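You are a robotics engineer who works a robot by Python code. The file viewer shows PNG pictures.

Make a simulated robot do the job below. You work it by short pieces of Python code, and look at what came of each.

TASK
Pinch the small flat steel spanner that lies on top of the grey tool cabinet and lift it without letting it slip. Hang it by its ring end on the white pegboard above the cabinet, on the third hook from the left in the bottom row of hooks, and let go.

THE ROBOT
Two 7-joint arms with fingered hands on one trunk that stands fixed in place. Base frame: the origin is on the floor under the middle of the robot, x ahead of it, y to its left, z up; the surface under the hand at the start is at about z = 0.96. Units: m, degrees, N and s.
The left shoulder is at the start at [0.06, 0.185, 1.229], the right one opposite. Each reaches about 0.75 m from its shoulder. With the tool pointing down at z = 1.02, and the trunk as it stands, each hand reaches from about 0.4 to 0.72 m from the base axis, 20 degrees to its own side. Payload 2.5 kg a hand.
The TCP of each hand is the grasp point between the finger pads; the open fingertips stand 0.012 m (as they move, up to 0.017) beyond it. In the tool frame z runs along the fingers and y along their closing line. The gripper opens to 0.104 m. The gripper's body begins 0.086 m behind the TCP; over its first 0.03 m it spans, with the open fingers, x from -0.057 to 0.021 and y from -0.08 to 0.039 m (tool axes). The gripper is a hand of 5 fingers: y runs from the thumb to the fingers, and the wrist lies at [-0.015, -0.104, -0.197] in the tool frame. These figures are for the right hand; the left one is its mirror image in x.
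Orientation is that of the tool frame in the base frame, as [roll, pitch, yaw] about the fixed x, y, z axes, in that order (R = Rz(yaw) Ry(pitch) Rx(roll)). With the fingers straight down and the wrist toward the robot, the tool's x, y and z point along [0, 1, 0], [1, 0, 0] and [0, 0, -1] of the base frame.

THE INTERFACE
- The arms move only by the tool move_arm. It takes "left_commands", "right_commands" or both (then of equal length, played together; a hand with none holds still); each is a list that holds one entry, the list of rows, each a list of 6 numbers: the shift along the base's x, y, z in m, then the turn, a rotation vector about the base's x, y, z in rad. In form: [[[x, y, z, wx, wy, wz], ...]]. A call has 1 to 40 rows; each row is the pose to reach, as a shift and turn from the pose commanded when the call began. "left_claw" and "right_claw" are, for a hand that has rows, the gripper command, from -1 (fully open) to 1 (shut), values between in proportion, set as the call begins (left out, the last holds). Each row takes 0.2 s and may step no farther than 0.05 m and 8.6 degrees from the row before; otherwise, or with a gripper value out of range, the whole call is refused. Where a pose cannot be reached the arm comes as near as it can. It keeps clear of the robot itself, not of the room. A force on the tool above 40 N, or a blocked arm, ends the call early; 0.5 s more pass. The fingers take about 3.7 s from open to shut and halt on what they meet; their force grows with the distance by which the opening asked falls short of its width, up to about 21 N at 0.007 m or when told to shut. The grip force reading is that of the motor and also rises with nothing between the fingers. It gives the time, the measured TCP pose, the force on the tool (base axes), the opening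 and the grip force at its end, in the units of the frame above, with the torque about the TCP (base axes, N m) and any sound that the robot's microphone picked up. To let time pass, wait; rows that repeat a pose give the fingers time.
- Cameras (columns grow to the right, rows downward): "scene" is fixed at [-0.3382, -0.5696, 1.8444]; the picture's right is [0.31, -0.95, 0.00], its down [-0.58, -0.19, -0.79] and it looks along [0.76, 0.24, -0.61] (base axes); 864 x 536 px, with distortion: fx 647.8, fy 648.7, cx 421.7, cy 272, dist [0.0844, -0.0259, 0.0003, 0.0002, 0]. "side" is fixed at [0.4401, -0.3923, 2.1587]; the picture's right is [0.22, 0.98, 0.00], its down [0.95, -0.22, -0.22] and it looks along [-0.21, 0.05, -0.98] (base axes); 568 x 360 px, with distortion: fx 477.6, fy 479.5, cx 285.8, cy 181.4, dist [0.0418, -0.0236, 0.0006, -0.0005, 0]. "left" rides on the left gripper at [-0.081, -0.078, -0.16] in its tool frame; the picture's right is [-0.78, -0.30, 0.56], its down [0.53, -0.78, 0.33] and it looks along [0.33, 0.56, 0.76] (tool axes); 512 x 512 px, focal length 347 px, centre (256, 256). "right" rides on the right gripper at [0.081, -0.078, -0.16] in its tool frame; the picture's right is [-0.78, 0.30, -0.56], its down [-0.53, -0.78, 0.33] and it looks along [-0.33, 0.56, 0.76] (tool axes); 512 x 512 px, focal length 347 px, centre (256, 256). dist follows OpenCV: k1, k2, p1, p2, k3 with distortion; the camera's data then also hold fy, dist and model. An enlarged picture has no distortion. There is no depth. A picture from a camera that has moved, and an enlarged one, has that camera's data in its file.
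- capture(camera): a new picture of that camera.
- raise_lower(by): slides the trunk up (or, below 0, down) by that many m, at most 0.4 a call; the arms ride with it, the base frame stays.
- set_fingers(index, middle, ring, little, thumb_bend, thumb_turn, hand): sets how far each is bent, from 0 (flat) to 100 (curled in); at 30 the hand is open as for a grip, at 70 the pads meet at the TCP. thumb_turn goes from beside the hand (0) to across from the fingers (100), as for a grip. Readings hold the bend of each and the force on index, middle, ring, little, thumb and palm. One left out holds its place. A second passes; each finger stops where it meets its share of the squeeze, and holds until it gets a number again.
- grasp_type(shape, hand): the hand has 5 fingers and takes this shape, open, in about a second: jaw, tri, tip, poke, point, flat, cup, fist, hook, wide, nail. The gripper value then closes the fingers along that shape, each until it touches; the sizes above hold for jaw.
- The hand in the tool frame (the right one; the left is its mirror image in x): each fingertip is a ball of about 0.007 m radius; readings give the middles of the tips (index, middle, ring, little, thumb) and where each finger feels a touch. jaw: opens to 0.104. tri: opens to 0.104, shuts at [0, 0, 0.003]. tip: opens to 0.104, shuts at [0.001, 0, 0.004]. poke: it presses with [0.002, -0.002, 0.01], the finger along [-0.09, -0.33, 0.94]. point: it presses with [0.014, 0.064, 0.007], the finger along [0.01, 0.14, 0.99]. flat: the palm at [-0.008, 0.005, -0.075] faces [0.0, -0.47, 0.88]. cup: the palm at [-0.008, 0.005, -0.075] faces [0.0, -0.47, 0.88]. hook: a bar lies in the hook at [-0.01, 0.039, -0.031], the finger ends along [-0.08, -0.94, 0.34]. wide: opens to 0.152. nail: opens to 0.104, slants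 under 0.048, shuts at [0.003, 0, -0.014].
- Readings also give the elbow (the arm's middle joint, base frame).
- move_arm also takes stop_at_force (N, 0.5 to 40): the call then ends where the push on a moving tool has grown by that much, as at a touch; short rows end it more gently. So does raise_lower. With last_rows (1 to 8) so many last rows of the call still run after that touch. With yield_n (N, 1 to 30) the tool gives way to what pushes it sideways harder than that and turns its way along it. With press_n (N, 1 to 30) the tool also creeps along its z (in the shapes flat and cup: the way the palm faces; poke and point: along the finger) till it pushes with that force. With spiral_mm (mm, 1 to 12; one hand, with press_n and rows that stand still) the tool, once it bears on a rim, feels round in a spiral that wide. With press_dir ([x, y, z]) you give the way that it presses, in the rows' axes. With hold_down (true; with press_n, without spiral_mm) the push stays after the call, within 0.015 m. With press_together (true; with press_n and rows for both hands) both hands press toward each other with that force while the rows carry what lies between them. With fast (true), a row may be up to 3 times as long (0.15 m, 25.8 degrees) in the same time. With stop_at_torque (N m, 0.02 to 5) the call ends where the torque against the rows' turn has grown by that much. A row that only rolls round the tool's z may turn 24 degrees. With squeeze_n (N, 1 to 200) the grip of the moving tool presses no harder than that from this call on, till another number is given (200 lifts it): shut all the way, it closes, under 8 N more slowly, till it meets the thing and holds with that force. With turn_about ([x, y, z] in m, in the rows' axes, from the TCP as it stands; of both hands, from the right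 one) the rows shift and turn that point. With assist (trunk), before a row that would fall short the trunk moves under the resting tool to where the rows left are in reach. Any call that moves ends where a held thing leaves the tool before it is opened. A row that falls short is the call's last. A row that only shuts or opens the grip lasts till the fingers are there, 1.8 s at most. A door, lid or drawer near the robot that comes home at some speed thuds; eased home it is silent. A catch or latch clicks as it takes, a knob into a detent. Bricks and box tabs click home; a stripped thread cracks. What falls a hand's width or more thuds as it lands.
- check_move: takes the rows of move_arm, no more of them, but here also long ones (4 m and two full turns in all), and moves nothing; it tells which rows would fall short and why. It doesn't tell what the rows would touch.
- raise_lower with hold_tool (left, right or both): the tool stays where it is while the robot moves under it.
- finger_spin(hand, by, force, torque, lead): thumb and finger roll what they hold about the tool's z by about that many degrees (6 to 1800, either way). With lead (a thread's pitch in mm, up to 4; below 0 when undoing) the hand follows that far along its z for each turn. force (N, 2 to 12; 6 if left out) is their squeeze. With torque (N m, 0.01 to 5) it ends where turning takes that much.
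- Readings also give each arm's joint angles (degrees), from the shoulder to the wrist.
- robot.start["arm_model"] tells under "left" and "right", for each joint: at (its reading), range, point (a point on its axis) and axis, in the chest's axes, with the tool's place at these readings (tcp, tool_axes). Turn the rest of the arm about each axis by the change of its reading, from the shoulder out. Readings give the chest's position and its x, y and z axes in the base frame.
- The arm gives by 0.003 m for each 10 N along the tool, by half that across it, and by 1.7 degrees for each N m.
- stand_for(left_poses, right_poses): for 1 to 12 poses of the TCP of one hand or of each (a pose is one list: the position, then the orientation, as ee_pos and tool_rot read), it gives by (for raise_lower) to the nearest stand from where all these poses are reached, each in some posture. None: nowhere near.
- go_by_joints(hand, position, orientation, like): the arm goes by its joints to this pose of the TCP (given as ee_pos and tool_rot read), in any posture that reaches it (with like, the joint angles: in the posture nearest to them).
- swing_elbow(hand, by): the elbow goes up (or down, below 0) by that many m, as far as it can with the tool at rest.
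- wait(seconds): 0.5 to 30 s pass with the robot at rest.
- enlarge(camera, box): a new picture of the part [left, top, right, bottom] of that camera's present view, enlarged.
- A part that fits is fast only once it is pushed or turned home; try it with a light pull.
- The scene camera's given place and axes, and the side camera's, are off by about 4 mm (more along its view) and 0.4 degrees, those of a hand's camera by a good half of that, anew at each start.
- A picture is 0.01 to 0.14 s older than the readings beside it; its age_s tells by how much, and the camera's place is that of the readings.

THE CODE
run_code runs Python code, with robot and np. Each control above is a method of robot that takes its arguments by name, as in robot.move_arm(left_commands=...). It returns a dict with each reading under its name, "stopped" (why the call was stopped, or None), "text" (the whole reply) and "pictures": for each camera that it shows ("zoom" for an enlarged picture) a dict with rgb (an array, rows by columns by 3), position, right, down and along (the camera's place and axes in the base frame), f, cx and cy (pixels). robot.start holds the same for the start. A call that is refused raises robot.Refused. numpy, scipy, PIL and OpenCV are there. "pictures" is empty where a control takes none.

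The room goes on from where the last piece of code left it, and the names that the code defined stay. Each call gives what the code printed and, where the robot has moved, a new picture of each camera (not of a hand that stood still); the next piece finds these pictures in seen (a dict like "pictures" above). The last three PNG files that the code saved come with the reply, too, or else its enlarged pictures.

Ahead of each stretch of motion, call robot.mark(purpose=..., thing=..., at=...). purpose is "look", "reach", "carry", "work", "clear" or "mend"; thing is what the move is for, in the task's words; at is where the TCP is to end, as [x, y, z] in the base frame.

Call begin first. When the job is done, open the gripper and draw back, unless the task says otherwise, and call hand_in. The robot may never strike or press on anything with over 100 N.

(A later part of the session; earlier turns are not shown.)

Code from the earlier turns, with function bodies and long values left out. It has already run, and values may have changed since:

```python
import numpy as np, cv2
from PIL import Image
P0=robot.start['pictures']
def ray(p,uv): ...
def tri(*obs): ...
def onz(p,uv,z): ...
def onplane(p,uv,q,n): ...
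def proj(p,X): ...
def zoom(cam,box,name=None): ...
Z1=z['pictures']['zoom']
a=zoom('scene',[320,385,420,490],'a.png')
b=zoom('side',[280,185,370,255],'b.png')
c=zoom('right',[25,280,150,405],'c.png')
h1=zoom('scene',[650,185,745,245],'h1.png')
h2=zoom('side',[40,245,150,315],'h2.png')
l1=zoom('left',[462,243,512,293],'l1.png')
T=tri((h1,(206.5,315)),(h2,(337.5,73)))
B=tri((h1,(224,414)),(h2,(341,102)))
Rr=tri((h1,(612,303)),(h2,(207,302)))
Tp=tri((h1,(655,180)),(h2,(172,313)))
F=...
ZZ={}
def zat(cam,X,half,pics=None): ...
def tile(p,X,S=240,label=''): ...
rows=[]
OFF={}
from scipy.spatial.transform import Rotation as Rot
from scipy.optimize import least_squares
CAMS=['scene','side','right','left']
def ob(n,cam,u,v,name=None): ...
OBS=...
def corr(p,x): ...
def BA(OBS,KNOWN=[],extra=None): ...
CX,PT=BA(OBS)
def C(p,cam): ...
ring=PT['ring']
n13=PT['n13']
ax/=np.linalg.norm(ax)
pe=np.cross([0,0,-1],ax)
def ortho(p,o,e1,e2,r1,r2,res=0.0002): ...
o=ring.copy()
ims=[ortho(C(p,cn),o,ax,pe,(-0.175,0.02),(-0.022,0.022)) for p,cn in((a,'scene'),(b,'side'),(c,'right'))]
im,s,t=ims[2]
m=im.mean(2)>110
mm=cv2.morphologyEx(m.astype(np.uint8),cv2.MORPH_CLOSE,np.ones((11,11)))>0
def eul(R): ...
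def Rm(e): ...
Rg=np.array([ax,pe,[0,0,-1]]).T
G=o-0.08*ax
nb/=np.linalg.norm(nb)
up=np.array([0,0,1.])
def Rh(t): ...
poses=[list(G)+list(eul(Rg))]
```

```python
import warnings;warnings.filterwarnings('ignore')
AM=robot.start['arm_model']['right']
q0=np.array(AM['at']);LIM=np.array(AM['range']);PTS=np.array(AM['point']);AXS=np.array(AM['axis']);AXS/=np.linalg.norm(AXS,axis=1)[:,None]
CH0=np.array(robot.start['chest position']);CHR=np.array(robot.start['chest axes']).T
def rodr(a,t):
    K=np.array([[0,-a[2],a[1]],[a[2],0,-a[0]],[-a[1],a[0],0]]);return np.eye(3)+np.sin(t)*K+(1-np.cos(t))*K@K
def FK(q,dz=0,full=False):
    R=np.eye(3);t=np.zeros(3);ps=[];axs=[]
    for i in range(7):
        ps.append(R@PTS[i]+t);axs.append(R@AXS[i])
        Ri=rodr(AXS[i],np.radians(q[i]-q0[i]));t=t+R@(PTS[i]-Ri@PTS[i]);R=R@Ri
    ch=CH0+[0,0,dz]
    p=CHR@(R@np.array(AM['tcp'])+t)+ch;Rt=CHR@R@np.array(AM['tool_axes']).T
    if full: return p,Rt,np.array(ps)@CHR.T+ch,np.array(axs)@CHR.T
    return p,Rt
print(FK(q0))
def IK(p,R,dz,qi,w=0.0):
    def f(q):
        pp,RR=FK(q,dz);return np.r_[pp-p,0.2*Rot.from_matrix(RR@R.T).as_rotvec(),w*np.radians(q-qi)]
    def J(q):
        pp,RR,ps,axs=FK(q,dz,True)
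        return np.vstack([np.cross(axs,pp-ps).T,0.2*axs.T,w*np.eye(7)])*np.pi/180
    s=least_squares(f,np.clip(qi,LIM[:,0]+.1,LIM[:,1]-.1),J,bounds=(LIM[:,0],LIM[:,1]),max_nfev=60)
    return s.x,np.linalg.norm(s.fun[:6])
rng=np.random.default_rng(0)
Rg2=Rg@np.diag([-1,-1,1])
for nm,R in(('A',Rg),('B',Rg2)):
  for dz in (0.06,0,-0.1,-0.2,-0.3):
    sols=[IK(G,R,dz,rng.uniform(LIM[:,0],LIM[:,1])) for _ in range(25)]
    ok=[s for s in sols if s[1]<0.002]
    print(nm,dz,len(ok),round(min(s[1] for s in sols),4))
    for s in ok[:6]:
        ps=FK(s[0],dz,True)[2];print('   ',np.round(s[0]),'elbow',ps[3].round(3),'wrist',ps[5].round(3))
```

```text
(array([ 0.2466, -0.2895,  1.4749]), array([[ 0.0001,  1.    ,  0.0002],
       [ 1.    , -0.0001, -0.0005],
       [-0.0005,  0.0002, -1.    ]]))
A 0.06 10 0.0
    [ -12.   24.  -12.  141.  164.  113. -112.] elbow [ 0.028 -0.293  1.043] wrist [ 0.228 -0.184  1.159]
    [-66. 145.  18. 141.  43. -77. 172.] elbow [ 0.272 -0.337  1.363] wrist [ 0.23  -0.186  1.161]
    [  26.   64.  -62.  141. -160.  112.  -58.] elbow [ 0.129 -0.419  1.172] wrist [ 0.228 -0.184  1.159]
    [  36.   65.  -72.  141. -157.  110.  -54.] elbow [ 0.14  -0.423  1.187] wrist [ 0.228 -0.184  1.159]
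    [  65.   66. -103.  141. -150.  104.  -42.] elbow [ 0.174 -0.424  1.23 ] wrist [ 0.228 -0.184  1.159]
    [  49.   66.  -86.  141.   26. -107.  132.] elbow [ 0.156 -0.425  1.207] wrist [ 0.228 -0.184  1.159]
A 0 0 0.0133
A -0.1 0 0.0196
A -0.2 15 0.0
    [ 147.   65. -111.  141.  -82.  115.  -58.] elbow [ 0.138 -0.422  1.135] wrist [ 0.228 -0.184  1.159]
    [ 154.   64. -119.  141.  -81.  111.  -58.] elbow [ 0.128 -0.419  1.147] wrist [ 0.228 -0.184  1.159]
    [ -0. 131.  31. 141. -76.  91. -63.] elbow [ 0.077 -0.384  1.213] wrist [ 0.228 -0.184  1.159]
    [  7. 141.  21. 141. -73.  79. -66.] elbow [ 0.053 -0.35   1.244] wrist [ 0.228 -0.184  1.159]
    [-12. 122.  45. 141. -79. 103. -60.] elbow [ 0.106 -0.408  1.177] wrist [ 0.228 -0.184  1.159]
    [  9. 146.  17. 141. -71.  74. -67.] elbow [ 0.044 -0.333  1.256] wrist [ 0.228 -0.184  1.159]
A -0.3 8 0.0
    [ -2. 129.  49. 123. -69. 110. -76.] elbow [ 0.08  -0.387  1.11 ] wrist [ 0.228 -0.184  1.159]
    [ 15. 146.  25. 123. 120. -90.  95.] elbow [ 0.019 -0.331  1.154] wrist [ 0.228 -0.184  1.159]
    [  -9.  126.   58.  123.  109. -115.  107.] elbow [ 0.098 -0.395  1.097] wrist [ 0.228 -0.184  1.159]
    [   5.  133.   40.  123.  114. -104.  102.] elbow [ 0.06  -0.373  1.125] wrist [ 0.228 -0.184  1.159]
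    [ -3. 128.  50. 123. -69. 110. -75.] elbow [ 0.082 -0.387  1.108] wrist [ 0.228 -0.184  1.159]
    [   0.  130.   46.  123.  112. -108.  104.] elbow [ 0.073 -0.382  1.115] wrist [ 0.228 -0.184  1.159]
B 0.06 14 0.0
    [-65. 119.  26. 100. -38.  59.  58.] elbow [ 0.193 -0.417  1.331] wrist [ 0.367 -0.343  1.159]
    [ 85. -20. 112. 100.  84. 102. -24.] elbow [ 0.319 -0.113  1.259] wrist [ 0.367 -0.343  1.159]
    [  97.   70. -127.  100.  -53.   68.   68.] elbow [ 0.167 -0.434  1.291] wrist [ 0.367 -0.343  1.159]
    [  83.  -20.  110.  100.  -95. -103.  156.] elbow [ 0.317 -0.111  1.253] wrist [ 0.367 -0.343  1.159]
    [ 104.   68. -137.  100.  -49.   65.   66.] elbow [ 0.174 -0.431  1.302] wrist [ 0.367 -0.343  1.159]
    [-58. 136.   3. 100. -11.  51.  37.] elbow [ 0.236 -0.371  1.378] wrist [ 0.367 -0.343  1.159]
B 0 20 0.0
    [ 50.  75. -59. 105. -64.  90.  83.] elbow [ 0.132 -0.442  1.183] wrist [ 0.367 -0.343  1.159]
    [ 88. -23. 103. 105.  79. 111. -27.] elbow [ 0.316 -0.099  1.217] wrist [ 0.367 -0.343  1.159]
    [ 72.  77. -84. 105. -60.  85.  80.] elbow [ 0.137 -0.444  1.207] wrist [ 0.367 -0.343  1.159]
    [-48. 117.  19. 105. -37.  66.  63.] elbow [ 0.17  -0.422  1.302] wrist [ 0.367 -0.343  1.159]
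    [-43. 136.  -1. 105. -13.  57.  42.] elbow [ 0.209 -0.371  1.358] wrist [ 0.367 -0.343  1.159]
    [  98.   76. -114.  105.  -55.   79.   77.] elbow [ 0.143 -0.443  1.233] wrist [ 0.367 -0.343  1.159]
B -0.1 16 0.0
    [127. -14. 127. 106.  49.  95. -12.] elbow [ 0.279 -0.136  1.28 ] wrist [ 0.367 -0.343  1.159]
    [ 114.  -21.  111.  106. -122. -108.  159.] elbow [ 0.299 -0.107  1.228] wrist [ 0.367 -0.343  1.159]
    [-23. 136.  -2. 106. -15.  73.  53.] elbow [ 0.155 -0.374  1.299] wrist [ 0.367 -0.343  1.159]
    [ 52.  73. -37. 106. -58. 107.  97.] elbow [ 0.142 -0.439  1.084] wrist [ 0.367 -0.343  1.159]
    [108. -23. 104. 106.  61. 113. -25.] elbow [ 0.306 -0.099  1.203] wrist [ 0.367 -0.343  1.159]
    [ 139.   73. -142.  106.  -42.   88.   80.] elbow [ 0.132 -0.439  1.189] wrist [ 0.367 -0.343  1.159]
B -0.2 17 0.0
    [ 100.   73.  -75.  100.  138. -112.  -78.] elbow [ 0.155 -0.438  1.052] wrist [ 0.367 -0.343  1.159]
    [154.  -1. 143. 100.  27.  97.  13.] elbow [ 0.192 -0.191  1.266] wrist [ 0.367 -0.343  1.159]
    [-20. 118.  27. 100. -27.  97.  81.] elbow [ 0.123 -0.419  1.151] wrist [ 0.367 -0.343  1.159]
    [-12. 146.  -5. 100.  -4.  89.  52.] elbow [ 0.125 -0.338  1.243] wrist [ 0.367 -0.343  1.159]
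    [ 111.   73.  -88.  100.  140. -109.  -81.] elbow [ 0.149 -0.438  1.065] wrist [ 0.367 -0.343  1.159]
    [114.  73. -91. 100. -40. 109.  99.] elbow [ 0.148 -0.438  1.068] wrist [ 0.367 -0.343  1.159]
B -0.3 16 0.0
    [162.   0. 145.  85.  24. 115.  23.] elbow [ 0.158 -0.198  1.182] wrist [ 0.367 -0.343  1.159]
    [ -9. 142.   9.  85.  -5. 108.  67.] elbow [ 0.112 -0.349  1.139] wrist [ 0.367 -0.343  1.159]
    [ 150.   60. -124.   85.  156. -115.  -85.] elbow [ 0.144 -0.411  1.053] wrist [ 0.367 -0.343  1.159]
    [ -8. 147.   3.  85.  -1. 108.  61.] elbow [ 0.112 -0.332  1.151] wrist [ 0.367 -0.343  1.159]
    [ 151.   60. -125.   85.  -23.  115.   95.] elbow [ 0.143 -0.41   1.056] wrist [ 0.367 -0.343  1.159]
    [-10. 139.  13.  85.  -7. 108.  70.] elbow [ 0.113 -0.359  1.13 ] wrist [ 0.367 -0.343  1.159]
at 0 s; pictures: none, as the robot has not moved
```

```python
for t_ in (0,30):
  R=Rh(t_);p=(PT['T'] if t_ else PT['B']+0.03*nb)-0.08*R[:,0]
  for dz in (0.06,-0.2):
    sols=[IK(p,R,dz,rng.uniform(LIM[:,0],LIM[:,1])) for _ in range(25)]
    ok=[s for s in sols if s[1]<0.002]
    print(t_,dz,len(ok),round(min(s[1] for s in sols),4))
    for s in ok[:10]:
        ps=FK(s[0],dz,True)[2];print('   ',np.round(s[0]),'elbow',ps[3].round(3),'wrist',ps[5].round(3))
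p0=np.array(robot.start['right_ee_pos']);R0=Rm(robot.start['right_tool_rot'])
for h in (0.25,0.1,0.05,0):
    row=list(G+[0,0,h]-p0)+list(Rot.from_matrix(Rg@R0.T).as_rotvec())
    print(h,robot.check_move(right_commands=[[row]])['text'])
    print(robot.stand_for(right_poses=[list(G+[0,0,h])+list(eul(Rg))])['text'])
    row=list(G+[0,0,h]-p0)+list(Rot.from_matrix(Rg2@R0.T).as_rotvec())
    print('B',h,robot.check_move(right_commands=[[row]])['text'])
    print(robot.stand_for(right_poses=[list(G+[0,0,h])+list(eul(Rg2))])['text'])
```

```text
0 0.06 20 0.0
    [ -15.  144.  -35.  101.   38.  -65. -131.] elbow [ 0.131 -0.355  1.488] wrist [ 0.302 -0.456  1.326]
    [  -3.  129.  -29.  101. -150.   75.   33.] elbow [ 0.086 -0.401  1.452] wrist [ 0.302 -0.456  1.326]
    [ 84.   1.  77. 101. -33. -23.  38.] elbow [ 0.329 -0.208  1.267] wrist [ 0.302 -0.456  1.326]
    [ -1.  70.  28. 101. -14. -85. 151.] elbow [ 0.076 -0.443  1.208] wrist [ 0.302 -0.456  1.326]
    [   3.  123.  -27.  101.   25.  -79. -153.] elbow [ 0.071 -0.417  1.429] wrist [ 0.302 -0.456  1.326]
    [ -18.  147.  -37.  101.   40.  -62. -127.] elbow [ 0.143 -0.344  1.493] wrist [ 0.302 -0.456  1.326]
    [ -17.  146.  -37.  101.   39.  -63. -128.] elbow [ 0.139 -0.347  1.491] wrist [ 0.302 -0.456  1.326]
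    [129.   7. 117. 101.  44. -32. -84.] elbow [ 0.271 -0.234  1.451] wrist [ 0.302 -0.456  1.326]
    [ 54.  16.  51. 101. -46. -47.  87.] elbow [ 0.273 -0.275  1.148] wrist [ 0.302 -0.456  1.326]
    [ 16.  55.  28. 101. -25. -79. 134.] elbow [ 0.118 -0.412  1.154] wrist [ 0.302 -0.456  1.326]
0 -0.2 17 0.0
    [110.  21.  34.  63. 106.  52. -97.] elbow [ 0.287 -0.294  1.129] wrist [ 0.302 -0.456  1.326]
    [ -17.  118.   52.   63. -158.   80.  -41.] elbow [ 0.112 -0.417  1.16 ] wrist [ 0.302 -0.456  1.326]
    [ 156.   64. -116.   63. -164.   81.  -44.] elbow [ 0.122 -0.42   1.149] wrist [ 0.302 -0.456  1.326]
    [115.  16.  45.  63.  95.  44. -99.] elbow [ 0.287 -0.271  1.15 ] wrist [ 0.302 -0.456  1.326]
    [105.  30.  19.  63. -60. -62.  88.] elbow [ 0.277 -0.328  1.106] wrist [ 0.302 -0.456  1.326]
    [104.  32.  16.  63. -58. -63.  89.] elbow [ 0.274 -0.333  1.104] wrist [ 0.302 -0.456  1.326]
    [  -2.  145.  -11.   63. -116.   59.  -17.] elbow [ 0.086 -0.344  1.247] wrist [ 0.302 -0.456  1.326]
    [ 156.   64. -115.   63. -164.   81.  -44.] elbow [ 0.122 -0.421  1.148] wrist [ 0.302 -0.456  1.326]
    [150.   6. 104.  63. 156. -19. 141.] elbow [ 0.199 -0.232  1.257] wrist [ 0.302 -0.456  1.326]
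    [104.  49. -13.  63. -33. -76. 102.] elbow [ 0.231 -0.386  1.091] wrist [ 0.302 -0.456  1.326]
30 0.06 20 0.0
    [ -66.   87.  105.  107. -157.  115.  -51.] elbow [ 0.064 -0.456  1.297] wrist [ 0.26  -0.413  1.456]
    [ 84.  10.  46. 107. -69. -74.  49.] elbow [ 0.323 -0.245  1.273] wrist [ 0.26  -0.413  1.456]
    [  18.  142.  -26.  107. -111.   74.  -14.] elbow [ 0.012 -0.36   1.491] wrist [ 0.26  -0.413  1.456]
    [ 132.  -10.   93.  107.   68.   18. -131.] elbow [ 0.259 -0.158  1.471] wrist [ 0.26  -0.413  1.456]
    [  90.   93.  -52.  107.   25. -114.  130.] elbow [ 0.06  -0.456  1.302] wrist [ 0.26  -0.413  1.456]
    [  58.   43.   24.  107.  143.  108. -106.] elbow [ 0.231 -0.377  1.204] wrist [ 0.26  -0.413  1.456]
    [163.  -0. 122. 107. 108. -21. 169.] elbow [ 0.15  -0.2    1.544] wrist [ 0.26  -0.413  1.456]
    [ 114.   93.  -75.  107. -157.  115.  -51.] elbow [ 0.064 -0.456  1.297] wrist [ 0.26  -0.413  1.456]
    [ 29. 124. -19. 107.  56. -92. 157.] elbow [ 0.006 -0.412  1.427] wrist [ 0.26  -0.413  1.456]
    [166.   2. 125. 107. 102. -25. 171.] elbow [ 0.135 -0.211  1.549] wrist [ 0.26  -0.413  1.456]
30 -0.2 24 0.0
    [ -17.  146.   46.   22. -128.   91.  -79.] elbow [ 0.141 -0.323  1.248] wrist [ 0.26  -0.413  1.456]
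    [-16. 147.  40.  22.  58. -90. 101.] elbow [ 0.139 -0.322  1.25 ] wrist [ 0.26  -0.413  1.456]
    [ -16.  147.   40.   22. -122.   90.  -79.] elbow [ 0.14  -0.322  1.249] wrist [ 0.26  -0.413  1.456]
    [ 144.   23.   19.   22.   90.   84. -100.] elbow [ 0.19  -0.296  1.239] wrist [ 0.26  -0.413  1.456]
    [-30. 144. 113.  22.  -8. -96.  90.] elbow [ 0.167 -0.328  1.233] wrist [ 0.26  -0.413  1.456]
    [-25. 144.  90.  22.  13. -95.  94.] elbow [ 0.157 -0.33   1.237] wrist [ 0.26  -0.413  1.456]
    [143.  28. -11.  22. -60. -90.  82.] elbow [ 0.187 -0.31   1.233] wrist [ 0.26  -0.413  1.456]
    [147.  18.  51.  22.  56.  78. -98.] elbow [ 0.185 -0.282  1.249] wrist [ 0.26  -0.413  1.456]
    [ -18.  146.   52.   22. -133.   92.  -80.] elbow [ 0.143 -0.325  1.246] wrist [ 0.26  -0.413  1.456]
    [-20. 144.  65.  22.  35. -94.  98.] elbow [ 0.147 -0.328  1.243] wrist [ 0.26  -0.413  1.456]
0.25 every row is in reach
right fingertips at the last pose, as now bent (base frame): [[0.332, -0.309, 1.21], [0.318, -0.319, 1.209], [0.304, -0.328, 1.213], [0.291, -0.334, 1.232], [0.264, -0.214, 1.21]]
by: 0.0
B 0.25 every row is in reach
right fingertips at the last pose, as now bent (base frame): [[0.259, -0.218, 1.21], [0.273, -0.208, 1.209], [0.287, -0.198, 1.213], [0.301, -0.192, 1.232], [0.328, -0.313, 1.21]]
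by: 0.0
0.1 right hand would fall short: row 1 (row 1: joint 4 at its end (1 is at the shoulder); short by 0.116 m and 16.0 degrees; the last pose is in reach with the trunk moved by -0.1 m; with assist the robot looks for a place from which the rows are in reach)
right fingertips at the last pose, as now bent (base frame): [[0.332, -0.309, 1.06], [0.318, -0.319, 1.059], [0.304, -0.328, 1.063], [0.291, -0.334, 1.082], [0.264, -0.214, 1.06]]
by: -0.1
B 0.1 every row is in reach
right fingertips at the last pose, as now bent (base frame): [[0.259, -0.218, 1.06], [0.273, -0.208, 1.059], [0.287, -0.198, 1.063], [0.301, -0.192, 1.082], [0.328, -0.313, 1.06]]
by: 0.0
0.05 right hand would fall short: row 1 (row 1: joint 4 at its end (1 is at the shoulder); short by 0.172 m and 21.0 degrees; the last pose is in reach with the trunk moved by -0.15 m; with assist the robot looks for a place from which the rows are in reach)
right fingertips at the last pose, as now bent (base frame): [[0.332, -0.309, 1.01], [0.318, -0.319, 1.009], [0.304, -0.328, 1.013], [0.291, -0.334, 1.032], [0.264, -0.214, 1.01]]
by: -0.2
B 0.05 every row is in reach
right fingertips at the last pose, as now bent (base frame): [[0.259, -0.218, 1.01], [0.273, -0.208, 1.009], [0.287, -0.198, 1.013], [0.301, -0.192, 1.032], [0.328, -0.313, 1.01]]
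by: 0.0
0 right hand would fall short: row 1 (row 1: joint 4 at its end (1 is at the shoulder); short by 0.223 m and 25.0 degrees; the last pose is in reach with the trunk moved by 0.05 m; with assist the robot looks for a place from which the rows are in reach)
right fingertips at the last pose, as now bent (base frame): [[0.332, -0.309, 0.96], [0.318, -0.319, 0.959], [0.304, -0.328, 0.963], [0.291, -0.334, 0.982], [0.264, -0.214, 0.96]]
by: -0.2
B 0 every row is in reach
right fingertips at the last pose, as now bent (base frame): [[0.259, -0.218, 0.96], [0.273, -0.208, 0.959], [0.287, -0.198, 0.963], [0.301, -0.192, 0.982], [0.328, -0.313, 0.96]]
by: 0.0
at 0 s; pictures: scene, side
```

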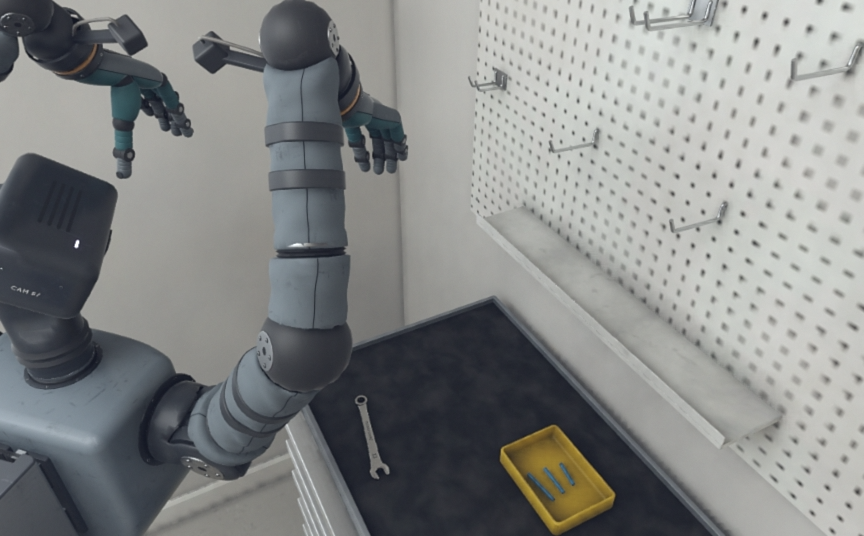

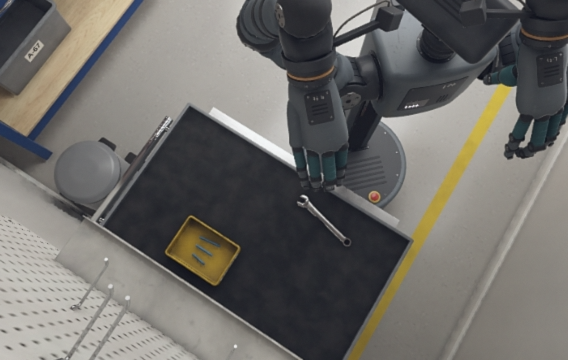

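```python
def seg(pa,Ra,dza,pb,Rb,dzb,n=12):
    rv=Rot.from_matrix(Rb@Ra.T).as_rotvec()
    return [(pa+(pb-pa)*s,Rot.from_rotvec(rv*s).as_matrix()@Ra,dza+(dzb-dza)*s) for s in np.linspace(0,1,n+1)[1:]]
def follow(q,path):
    e=0
    for p,R,dz in path:
        q,_=IK(p,R,dz,q,0.01);q,er=IK(p,R,dz,q,0.001);e=max(e,er)
    return q,e
Tt,Bb=PT['T'],PT['B']
for d1 in(-0.22,-0.25):
 for d2 in (0,-0.05,-0.1):
  W=[(p0+[0,0,d1],R0,d1),(G+[0,0,.07],Rg,d1),(G,Rg,d1),(G+[0,0,.06],Rg,d1),(G+[0,0,.06+d2-d1],Rg,d2),
     (Tt-0.01*nb+[0,0,0.025]-0.08*Rh(55)[:,0],Rh(55),d2),(Bb-0.08*Rh(32)[:,0],Rh(32),d2),(Bb+0.03*nb-0.08*up,Rh(0),d2),(Bb-0.08*nb-0.08*up,Rh(0),d2)]
  q=q0.copy();print(d1,d2)
  for A_,B_ in zip(W[:-1],W[1:]):
    q,e=follow(q,seg(*A_,*B_));print('   ',q.round(),round(e,4),FK(q,B_[2],True)[2][3].round(3))
```

```text
-0.22 0
    [ 16. 147.  23. 125. 120. -87.  96.] 0.0 [ 0.016 -0.326  1.236]
    [ 11. 146.  18. 138. 113. -77. 108.] 0.0 [ 0.034 -0.332  1.236]
    [ 15. 147.  22. 127. 119. -86.  97.] 0.0 [ 0.017 -0.328  1.236]
    [ 15. 147.  22. 127. 119. -86.  97.] 0.0 [ 0.017 -0.328  1.456]
    [  4. 147.  -5.  63.  95. -97. 114.] 0.0 [ 0.063 -0.335  1.455]
    [ 18. 139. -18.  96.  72. -80. 153.] 0.0 [ 0.017 -0.366  1.426]
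    [ 29. 103. -20.  98.  13. -86. 172.] 0.0 [ 0.049 -0.45   1.286]
    [  63.  114.  -47.  127.   18. -101.  172.] 0.0 [-0.02  -0.438  1.284]
-0.22 -0.05
    [ 16. 147.  23. 125. 120. -87.  96.] 0.0 [ 0.016 -0.326  1.236]
    [ 11. 146.  18. 138. 113. -77. 108.] 0.0 [ 0.034 -0.332  1.236]
    [ 15. 147.  22. 127. 119. -86.  97.] 0.0 [ 0.017 -0.328  1.236]
    [ 15. 147.  22. 127. 119. -86.  97.] 0.0 [ 0.017 -0.328  1.406]
    [  -6.  147.    8.   41.   88. -103.  100.] 0.0 [ 0.104 -0.33   1.404]
    [ 16. 134.  -4.  86.  69. -89. 142.] 0.0 [ 0.027 -0.381  1.364]
    [ 16. 113.  -8.  93.  24. -82. 172.] 0.0 [ 0.051 -0.435  1.284]
    [ 47. 121. -28. 121.  29. -97. 172.] 0.0 [-0.023 -0.422  1.281]
-0.22 -0.1
    [ 16. 147.  23. 125. 120. -87.  96.] 0.0 [ 0.016 -0.326  1.236]
    [ 11. 146.  18. 138. 113. -77. 108.] 0.0 [ 0.034 -0.332  1.236]
    [ 15. 147.  22. 127. 119. -86.  97.] 0.0 [ 0.017 -0.328  1.236]
    [ 15. 147.  22. 127. 119. -86.  97.] 0.0 [ 0.017 -0.328  1.356]
    [ -25.  147.   87.   14.   14. -109.   79.] 0.0135 [ 0.162 -0.316  1.344]
    [ -22.  113.   73.   74.   26. -113.  112.] 0.0075 [ 0.111 -0.426  1.243]
    [-31.  98.  68.  85.   8. -87. 144.] 0.0 [ 0.096 -0.45   1.175]
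    [ -24.   89.   74.  114.    6. -107.  132.] 0.0 [ 0.07  -0.456  1.139]
-0.25 0
    [ 15. 147.  25. 119. 122. -92.  91.] 0.0 [ 0.016 -0.326  1.207]
    [ 13. 145.  21. 133. 116. -83. 103.] 0.0 [ 0.027 -0.336  1.202]
    [ 15. 146.  25. 121. 121. -91.  93.] 0.0 [ 0.017 -0.328  1.206]
    [ 15. 146.  25. 121. 121. -91.  93.] 0.0 [ 0.017 -0.328  1.456]
    [  4. 146.  -5.  63.  94. -97. 114.] 0.0 [ 0.063 -0.336  1.454]
    [ 18. 139. -17.  96.  72. -80. 153.] 0.0 [ 0.017 -0.368  1.425]
    [ 29. 103. -20.  98.  13. -86. 172.] 0.0 [ 0.049 -0.45   1.286]
    [  63.  114.  -47.  127.   18. -101.  172.] 0.0 [-0.02  -0.438  1.284]
-0.25 -0.05
    [ 15. 147.  25. 119. 122. -92.  91.] 0.0 [ 0.016 -0.326  1.207]
    [ 13. 145.  21. 133. 116. -83. 103.] 0.0 [ 0.027 -0.336  1.202]
    [ 15. 146.  25. 121. 121. -91.  93.] 0.0 [ 0.017 -0.328  1.206]
    [ 15. 146.  25. 121. 121. -91.  93.] 0.0 [ 0.017 -0.328  1.406]
    [  -6.  147.    8.   41.   88. -103.  100.] 0.0 [ 0.104 -0.33   1.404]
    [ 16. 134.  -4.  86.  69. -89. 142.] 0.0 [ 0.027 -0.381  1.364]
    [ 16. 113.  -8.  93.  24. -82. 172.] 0.0 [ 0.051 -0.435  1.284]
    [ 47. 121. -28. 121.  29. -97. 172.] 0.0 [-0.023 -0.422  1.281]
-0.25 -0.1
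    [ 15. 147.  25. 119. 122. -92.  91.] 0.0 [ 0.016 -0.326  1.207]
    [ 13. 145.  21. 133. 116. -83. 103.] 0.0 [ 0.027 -0.336  1.202]
    [ 15. 146.  25. 121. 121. -91.  93.] 0.0 [ 0.017 -0.328  1.206]
    [ 15. 146.  25. 121. 121. -91.  93.] 0.0 [ 0.017 -0.328  1.356]
    [ -25.  147.   87.   14.   14. -109.   79.] 0.0135 [ 0.162 -0.316  1.344]
    [ -22.  113.   73.   74.   26. -113.  112.] 0.0075 [ 0.111 -0.426  1.243]
    [-31.  98.  68.  85.   8. -87. 144.] 0.0 [ 0.096 -0.45   1.175]
    [ -24.   89.   74.  114.    6. -107.  132.] 0.0 [ 0.07  -0.456  1.139]
at 0 s; pictures: none, as the robot has not moved
```

```python
robot.mark(purpose='reach',thing='small flat steel spanner',at=[float(v) for v in G])
r=robot.raise_lower(by=-0.22);print(r['text'])
r=robot.grasp_type(shape='nail',hand='right');print(r['text'])
def pose(r): return np.array(r['right_ee_pos']),Rm(r['right_tool_rot'])
def rows_to(pa,Ra,pb,Rb,n,ease=True):
    rv=Rot.from_matrix(Rb@Ra.T).as_rotvec();S=np.linspace(0,1,n+1)[1:]
    if ease: S=S*S*(3-2*S)
    return [[float(v) for v in np.r_[(pb-pa)*s,rv*s]] for s in S]
p,R=pose(r)
rows=rows_to(p,R,G+[0,0,0.05],Rg,14)
print(robot.check_move(right_commands=[rows])['text'])
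```

```text
time: 3.2
left_ee_pos: [0.2633, -0.0232, 1.2538]
left_tool_rot: [-180.0, -0.1, 90.0]
left_ft_force: [-0.4, -0.5, -0.9]
left_wrist_torque: [0.03, 0.0, 0.01]
left_opening: 0.1037
left_gripper_force: 0.1
left_shape: jaw
left_bend: [30.0, 30.0, 30.0, 30.0, 30.0, 97.0]
left_finger forces: [0.0, 0.0, 0.1, 0.0, 0.0, 0.0]
left_fingertips: [[-0.0054, 0.058, 0.0032], [0.011, 0.0592, 0.0043], [0.0271, 0.0596, -0.0002], [0.0427, 0.057, -0.0189], [0.0003, -0.0592, 0.0018]]
left_joint angles: [167.6, 1.6, -90.1, 50.4, 122.8, -115.4, 56.3]
left_elbow: [0.118, 0.1725, 1.2739]
right_ee_pos: [0.2466, -0.2922, 1.2537]
right_tool_rot: [-179.8, -0.2, 90.0]
right_ft_force: [0.4, 0.0, 0.0]
right_wrist_torque: [-0.02, -0.01, 0.0]
right_opening: 0.1039
right_gripper_force: 0.0
right_shape: jaw
right_bend: [30.0, 30.0, 30.0, 30.0, 30.0, 97.0]
right_finger forces: [0.1, 0.1, 0.1, 0.1, 0.0, 0.0]
right_fingertips: [[0.0059, 0.0577, 0.0033], [-0.0109, 0.0592, 0.004], [-0.0281, 0.0594, 0.0003], [-0.0428, 0.057, -0.0191], [-0.0002, -0.059, 0.0021]]
right_joint angles: [13.7, 142.7, 39.8, 64.2, 133.0, -111.5, 12.1]
right_elbow: [0.0243, -0.3383, 1.2304]
trunk travel left (down, up): [-0.564, 0.286]
chest position: [0.0012, -0.002, 1.0097]
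chest axes: [[1.0, 0.0, -0.0013], [0.0, 1.0, 0.0016], [0.0013, -0.0016, 1.0]]
time: 4.1
left_ee_pos: [0.2636, -0.0233, 1.2534]
left_tool_rot: [-179.9, -0.1, 90.0]
left_ft_force: [0.1, 0.0, -0.3]
left_wrist_torque: [-0.03, 0.01, 0.02]
left_opening: 0.1037
left_gripper_force: 0.1
left_shape: jaw
left_bend: [30.0, 30.0, 30.0, 30.0, 30.0, 97.0]
left_finger forces: [0.0, 0.0, 0.1, 0.0, 0.0, 0.1]
left_fingertips: [[-0.0054, 0.058, 0.0032], [0.011, 0.0592, 0.0043], [0.0271, 0.0596, -0.0002], [0.0427, 0.057, -0.0189], [0.0003, -0.0592, 0.0018]]
left_joint angles: [167.5, 1.7, -90.0, 50.6, 122.8, -115.3, 56.4]
left_elbow: [0.1197, 0.1709, 1.2728]
right_ee_pos: [0.2466, -0.2924, 1.2534]
right_tool_rot: [-179.9, -0.2, 90.0]
right_ft_force: [0.7, -0.5, -0.2]
right_wrist_torque: [0.0, 0.02, 0.02]
right_opening: 0.098
right_gripper_force: 0.0
right_shape: nail
right_bend: [31.0, 92.0, 92.0, 92.0, 30.0, 97.0]
right_finger forces: [0.0, 0.0, 0.1, 0.0, 0.0, 0.0]
right_fingertips: [[0.0002, 0.058, 0.0027], [-0.0084, -0.0025, -0.045], [-0.0246, -0.0071, -0.0507], [-0.0371, -0.0093, -0.056], [-0.0002, -0.059, 0.0021]]
right_joint angles: [13.8, 142.6, 39.8, 64.4, 133.0, -111.5, 12.2]
right_elbow: [0.0198, -0.3372, 1.2276]
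trunk travel left (down, up): [-0.564, 0.286]
chest position: [0.0012, -0.002, 1.0098]
chest axes: [[1.0, 0.0, -0.0013], [0.0, 1.0, 0.0016], [0.0013, -0.0016, 1.0]]
every row is in reach
right fingertips at the last pose, as now bent (base frame): [[0.33, -0.31, 1.011], [0.289, -0.264, 1.059], [0.273, -0.268, 1.064], [0.263, -0.274, 1.071], [0.266, -0.212, 1.011]]
at 4 s; pictures: scene, right, left, side
```

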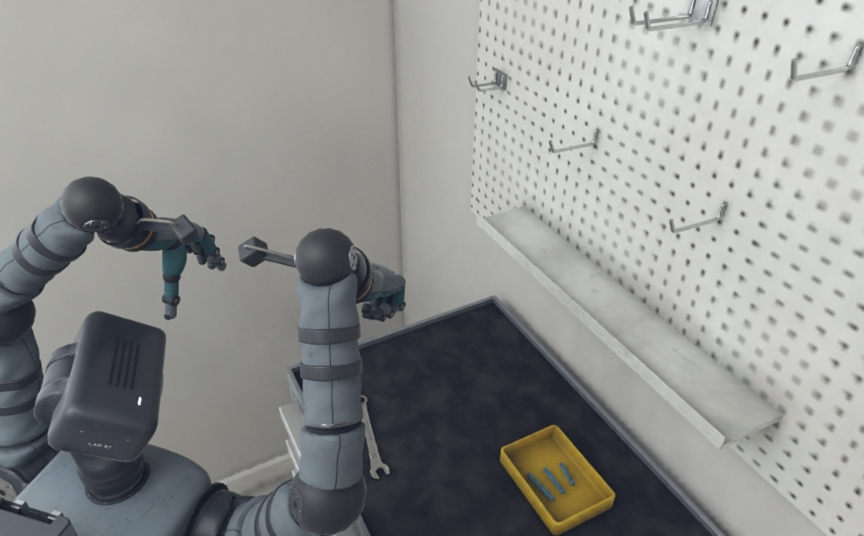

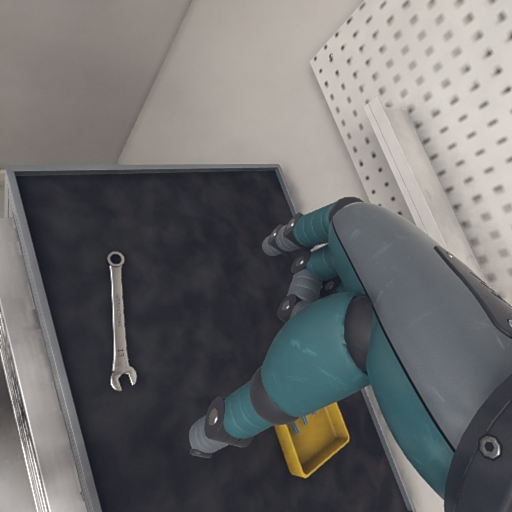

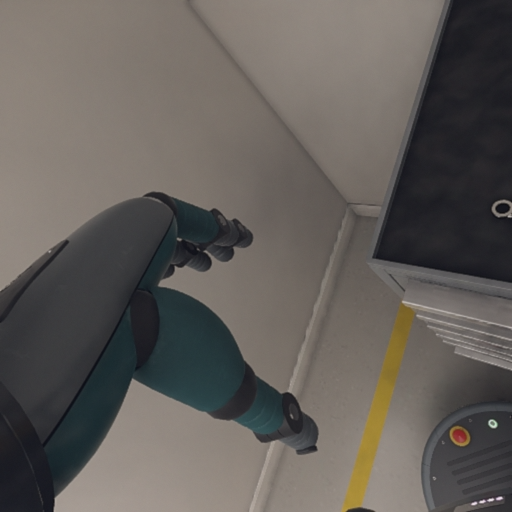

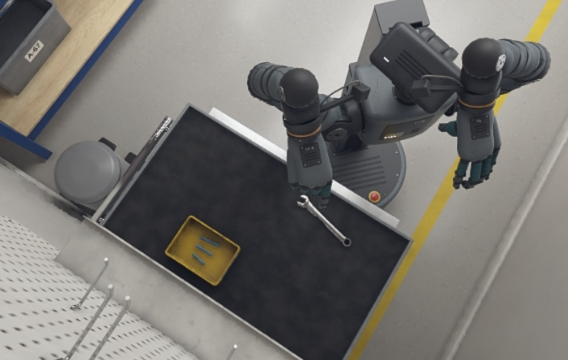

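```python
c2=zoom('right',[40,240,200,400],'c2.png')
l2=zoom('left',[452,180,512,240],'l2.png')
rows=rows_to(p,R,G+[0,0,0.04],Rg,15)
r=robot.move_arm(right_commands=[rows],right_claw=0.52)
def show(r):
    print('stopped:',r['stopped'])
    print('\n'.join(l for l in r['text'].split('\n') if not l.startswith('left_') and not l.startswith('chest axes')))
show(r)
c3=robot.capture(camera='right')['pictures']['right']
```

```text
stopped: None
time: 10.5
right_ee_pos: [0.2988, -0.2607, 1.003]
right_tool_rot: [-180.0, 0.1, 32.8]
right_ft_force: [0.3, -0.5, 0.0]
right_wrist_torque: [0.0, 0.01, -0.01]
right_opening: 0.0253
right_gripper_force: 0.1
right_shape: nail
right_bend: [71.0, 93.0, 95.0, 96.0, 50.0, 100.0]
right_finger forces: [0.1, 0.1, 0.0, 0.0, 0.0, 0.0]
right_fingertips: [[0.0016, 0.02, -0.0136], [-0.0084, -0.0042, -0.0472], [-0.0253, -0.0064, -0.0546], [-0.0353, -0.0085, -0.0612], [0.0021, -0.0211, -0.0151]]
right_joint angles: [7.8, 136.9, 31.4, 130.8, 113.7, -93.4, 105.9]
right_elbow: [0.0484, -0.3648, 1.2131]
right joints allow a turn about the tool's z of: [60.0, -220.0]
trunk travel left (down, up): [-0.564, 0.286]
chest position: [0.0015, -0.0018, 1.0098]
at 11 s; pictures: scene, right, side, c2.png, l2.png
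```

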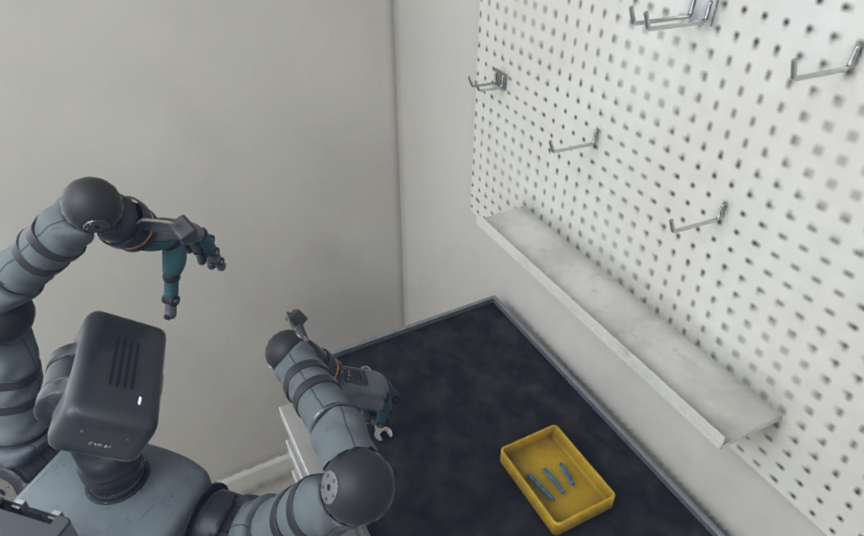

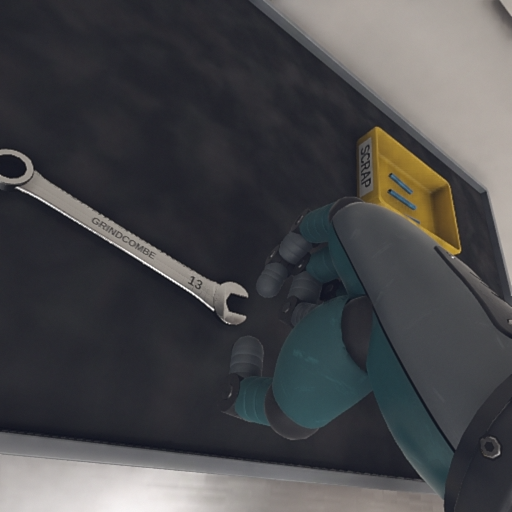

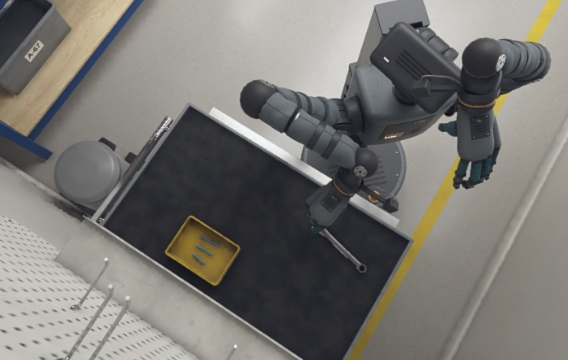

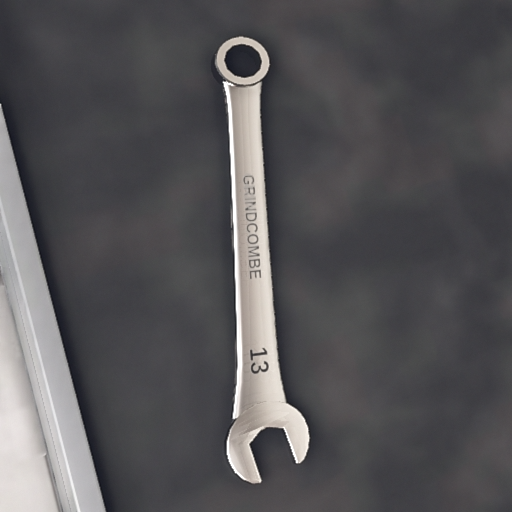

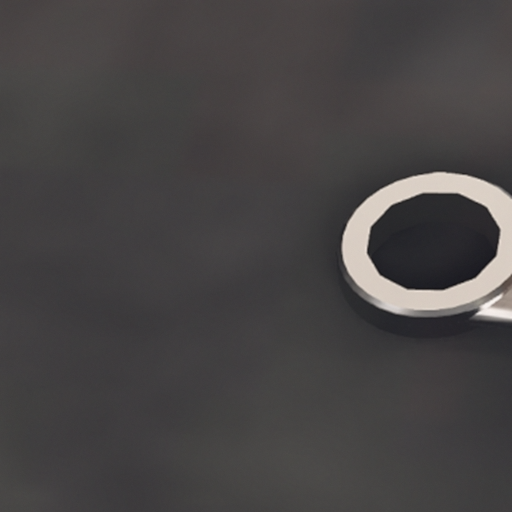

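```python
print(r['text'][-600:])
b3=zoom('side',[295,208,385,283],'b3.png')
c3=zoom('right',[0,110,260,370],'c3.png')
l3f=robot.capture(camera='left')['pictures']['left']
Image.fromarray(l3f['rgb']).save('l3.png')
print(onz(C(seen['side'],'side'),(362,268),0.966),onz(C(seen['right'],'right'),(11,167),0.966))
```

```text
ail
right_bend: [71.0, 93.0, 95.0, 96.0, 50.0, 100.0]
right_finger forces: [0.1, 0.1, 0.0, 0.0, 0.0, 0.0]
right_fingertips: [[0.0016, 0.02, -0.0136], [-0.0084, -0.0042, -0.0472], [-0.0253, -0.0064, -0.0546], [-0.0353, -0.0085, -0.0612], [0.0021, -0.0211, -0.0151]]
right_joint angles: [7.8, 136.9, 31.4, 130.8, 113.7, -93.4, 105.9]
right_elbow: [0.0484, -0.3648, 1.2131]
right joints allow a turn about the tool's z of: [60.0, -220.0]
trunk travel left (down, up): [-0.564, 0.286]
chest position: [0.0015, -0.0018, 1.0098]
chest axes: [[1.0, 0.0, -0.0016], [0.0, 1.0, 0.0013], [0.0016, -0.0013, 1.0]]
[ 0.4344 -0.2003  0.966 ] [ 0.4338 -0.2016  0.966 ]
at 11 s; pictures: b3.png, c3.png, l3.png
```

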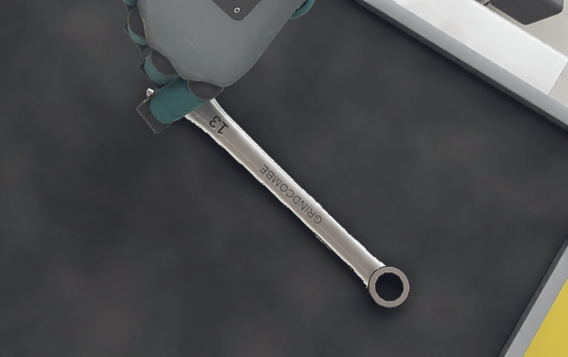

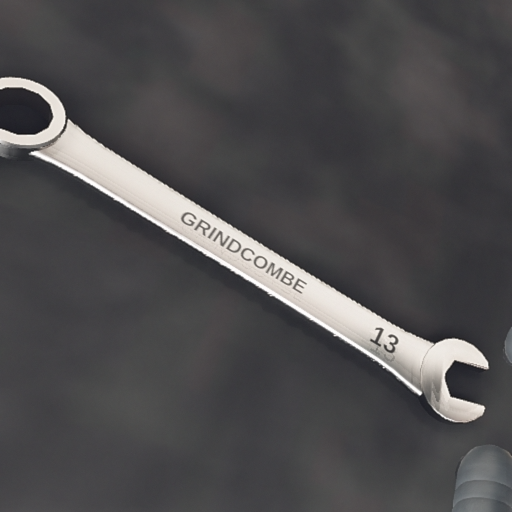

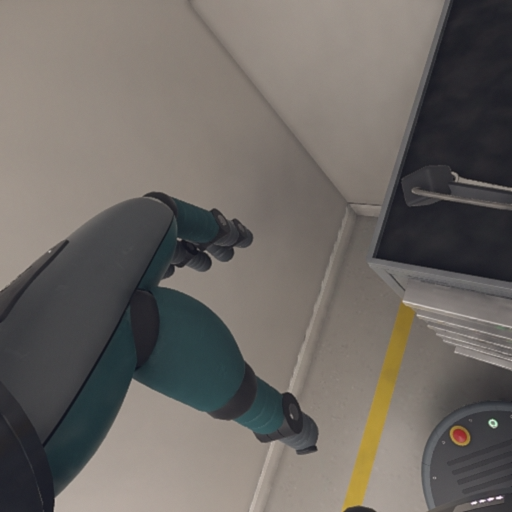

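```python
a3=zoom('scene',[350,405,420,455],'a3.png')
OBS+=[('ring','right',c2,(243,60)),('n13','right',c2,(259,360)),('j1','right',c2,(261,480)),('j2','right',c2,(299,462)),('ring','left',l2,(434,241)),
      ('ringN','side',b3,(389,286.5)),('ringN','right',c3,(17,112)),('n13N','side',b3,(219,125)),('n13N','right',c3,(384.5,340)),
      ('txN','side',b3,(291,194)),('txN','right',c3,(247.5,254))]
CX,PT=BA(OBS)
ring=PT['ringN'];n13=PT['n13N']
ax=ring-n13;ax[2]=0;ax/=np.linalg.norm(ax);pe=np.cross([0,0,-1],ax)
print(ax,np.degrees(np.arctan2(ax[1],ax[0])))
o=ring.copy();o[2]=n13[2]
ims=[ortho(C(p_,cn),o,ax,pe,(-0.175,0.02),(-0.022,0.022)) for p_,cn in((a3,'scene'),(b3,'side'),(c3,'right'))]
for i in ims: i[0][110,::4]=(255,0,0)
Image.fromarray(np.vstack([i[0] for i in ims])).save('o.png')
f3=zoom('right',[190,230,350,390],'f3.png')
```

```text
cost 25.44677486664448 max 2.950508170037741
scene [-0.0006  0.0013  0.0011  0.0019 -0.0073  0.0033]
side [ 0.0026 -0.001   0.0022  0.0012 -0.0026  0.0009]
right [-0.0009 -0.0019 -0.0013  0.0012  0.0048 -0.0039]
left [ 0.0009 -0.0009  0.0001  0.0004  0.0008  0.0021]
B [ 0.3453 -0.6465  1.4225] [0.0013 0.0014 0.0015]
R [ 0.3934 -0.6952  1.4193] [0.0014 0.0015 0.0015]
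T [ 0.3392 -0.6406  1.4402] [0.0013 0.0014 0.0015]
bh [ 0.7929 -0.3047  1.1331] [0.0028 0.0014 0.0024]
boardc [ 0.7968 -0.3015  1.1206] [0.0029 0.0014 0.0025]
cab_far [ 0.7086 -0.3804  0.959 ] [0.0022 0.0013 0.0027]
cab_near [ 0.3965 -0.0678  0.9658] [0.0011 0.0012 0.0029]
cft [ 0.7103 -0.3803  0.969 ] [0.0022 0.0013 0.0027]
estop [0.1611 0.0449 0.2116] [0.0015 0.0022 0.0135]
h1b [ 0.6911 -0.325   1.4372] [0.0027 0.0012 0.0016]
hook1 [ 0.7069 -0.3094  1.437 ] [0.0029 0.0012 0.0016]
hook2 [ 0.5013 -0.4792  1.4392] [0.0013 0.0012 0.0014]
j1 [ 0.2278 -0.3071  0.9666] [0.0007 0.0009 0.0021]
j2 [ 0.2388 -0.3168  0.966 ] [0.0007 0.0009 0.0021]
n13 [ 0.2648 -0.2856  0.9659] [0.0008 0.0009 0.0021]
n13N [ 0.3344 -0.2652  0.9649] [0.0009 0.001  0.0021]
ring [ 0.3646 -0.2209  0.9695] [0.0009 0.001  0.002 ]
ringN [ 0.4345 -0.1998  0.9661] [0.001  0.0008 0.0022]
txN [ 0.3771 -0.2377  0.9654] [0.0009 0.001  0.0023]
u1 [ 0.3961 -0.5692  1.6426] [0.0014 0.0014 0.0015]
u2 [ 0.4117 -0.5537  1.6423] [0.0014 0.0014 0.0015]
[0.8372 0.5468 0.    ] 33.14918361447771
at 11 s; pictures: a3.png, o.png, f3.png
```

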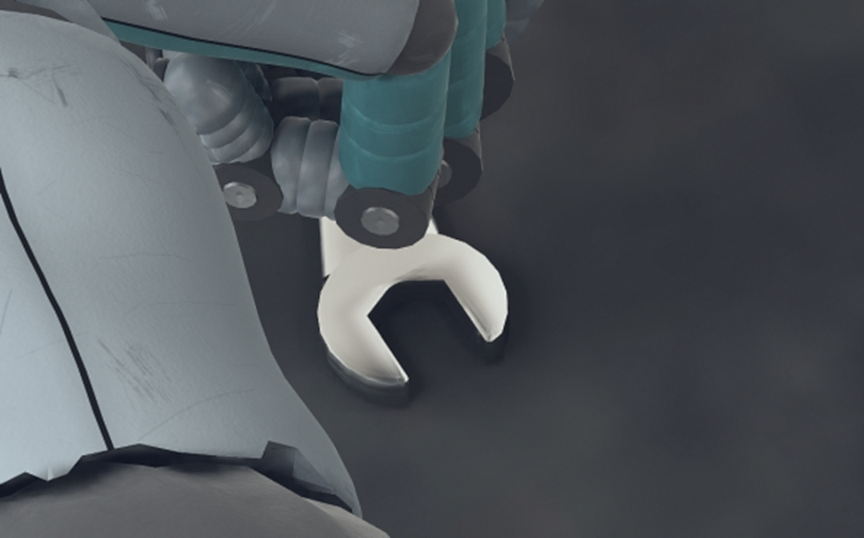

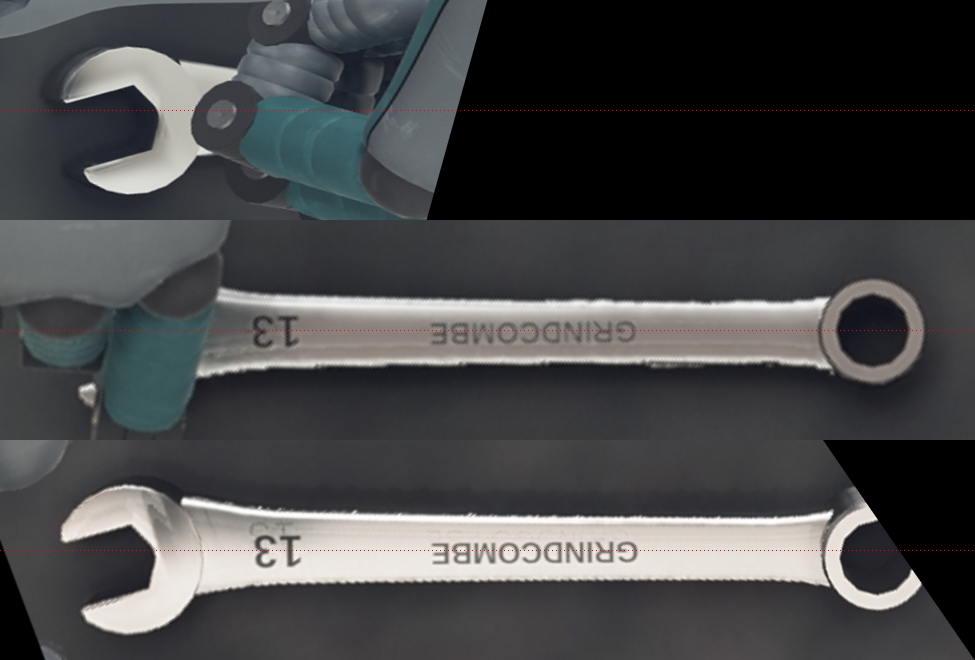

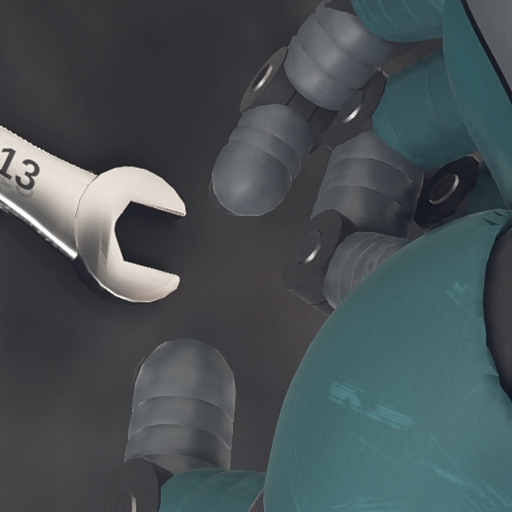

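```python
p,R=pose(r)
ft=np.array(r['right_fingertips'])
print('tips proj',[proj(C(f3,'right'),p+R@ft[i]) for i in (0,4)],[proj(f3,p+R@ft[i]) for i in (0,4)])
Rg=np.array([ax,pe,[0,0,-1]]).T
G=o-0.081*ax
Gt=G-Rg@np.array([0.0024,-0.0005,0]);Gt[2]=0.960
robot.mark(purpose='reach',thing='small flat steel spanner',at=[float(v) for v in Gt])
d=Gt-p;rv=Rot.from_matrix(Rg@R.T).as_rotvec()
sm=lambda s:(lambda s:s*s*(3-2*s))(np.clip(s,0,1))
rows=[[float(v) for v in np.r_[d[:2]*sm(s/0.75),d[2]*sm((s-0.15)/0.85),rv*sm(s/0.75)]] for s in np.linspace(0,1,9)[1:]]
print(robot.check_move(right_commands=[rows])['text'])
r=robot.move_arm(right_commands=[rows]);show(r)
f4=zoom('right',[80,190,340,450],'f4.png')
```

```text
tips proj [array([260.4225, 179.0288]), array([189.9841, 396.1009])] [array([261.2509, 167.0863]), array([190.4224, 384.4493])]
every row is in reach
right fingertips at the last pose, as now bent (base frame): [[0.377, -0.262, 0.974], [0.355, -0.248, 1.007], [0.34, -0.254, 1.015], [0.33, -0.259, 1.022], [0.355, -0.228, 0.975]]
stopped: None
time: 12.5
right_ee_pos: [0.3642, -0.2461, 0.9604]
right_tool_rot: [-180.0, 0.2, 32.8]
right_ft_force: [-0.3, 0.3, -0.3]
right_wrist_torque: [-0.02, 0.01, 0.04]
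right_opening: 0.0253
right_gripper_force: 0.0
right_shape: nail
right_bend: [71.0, 93.0, 95.0, 96.0, 50.0, 100.0]
right_finger forces: [0.0, 0.0, 0.0, 0.0, 0.1, 0.0]
right_fingertips: [[0.0016, 0.02, -0.0136], [-0.0084, -0.0042, -0.0472], [-0.0253, -0.0064, -0.0546], [-0.0353, -0.0085, -0.0612], [0.0021, -0.0211, -0.0151]]
right_joint angles: [-15.8, 137.4, 40.1, 125.2, 101.7, -90.8, 114.1]
right_elbow: [0.1307, -0.3589, 1.2045]
right joints allow a turn about the tool's z of: [50.0, -220.0]
trunk travel left (down, up): [-0.564, 0.286]
chest position: [0.0013, -0.0009, 1.0104]
at 12 s; pictures: scene, right, side, f4.png
```

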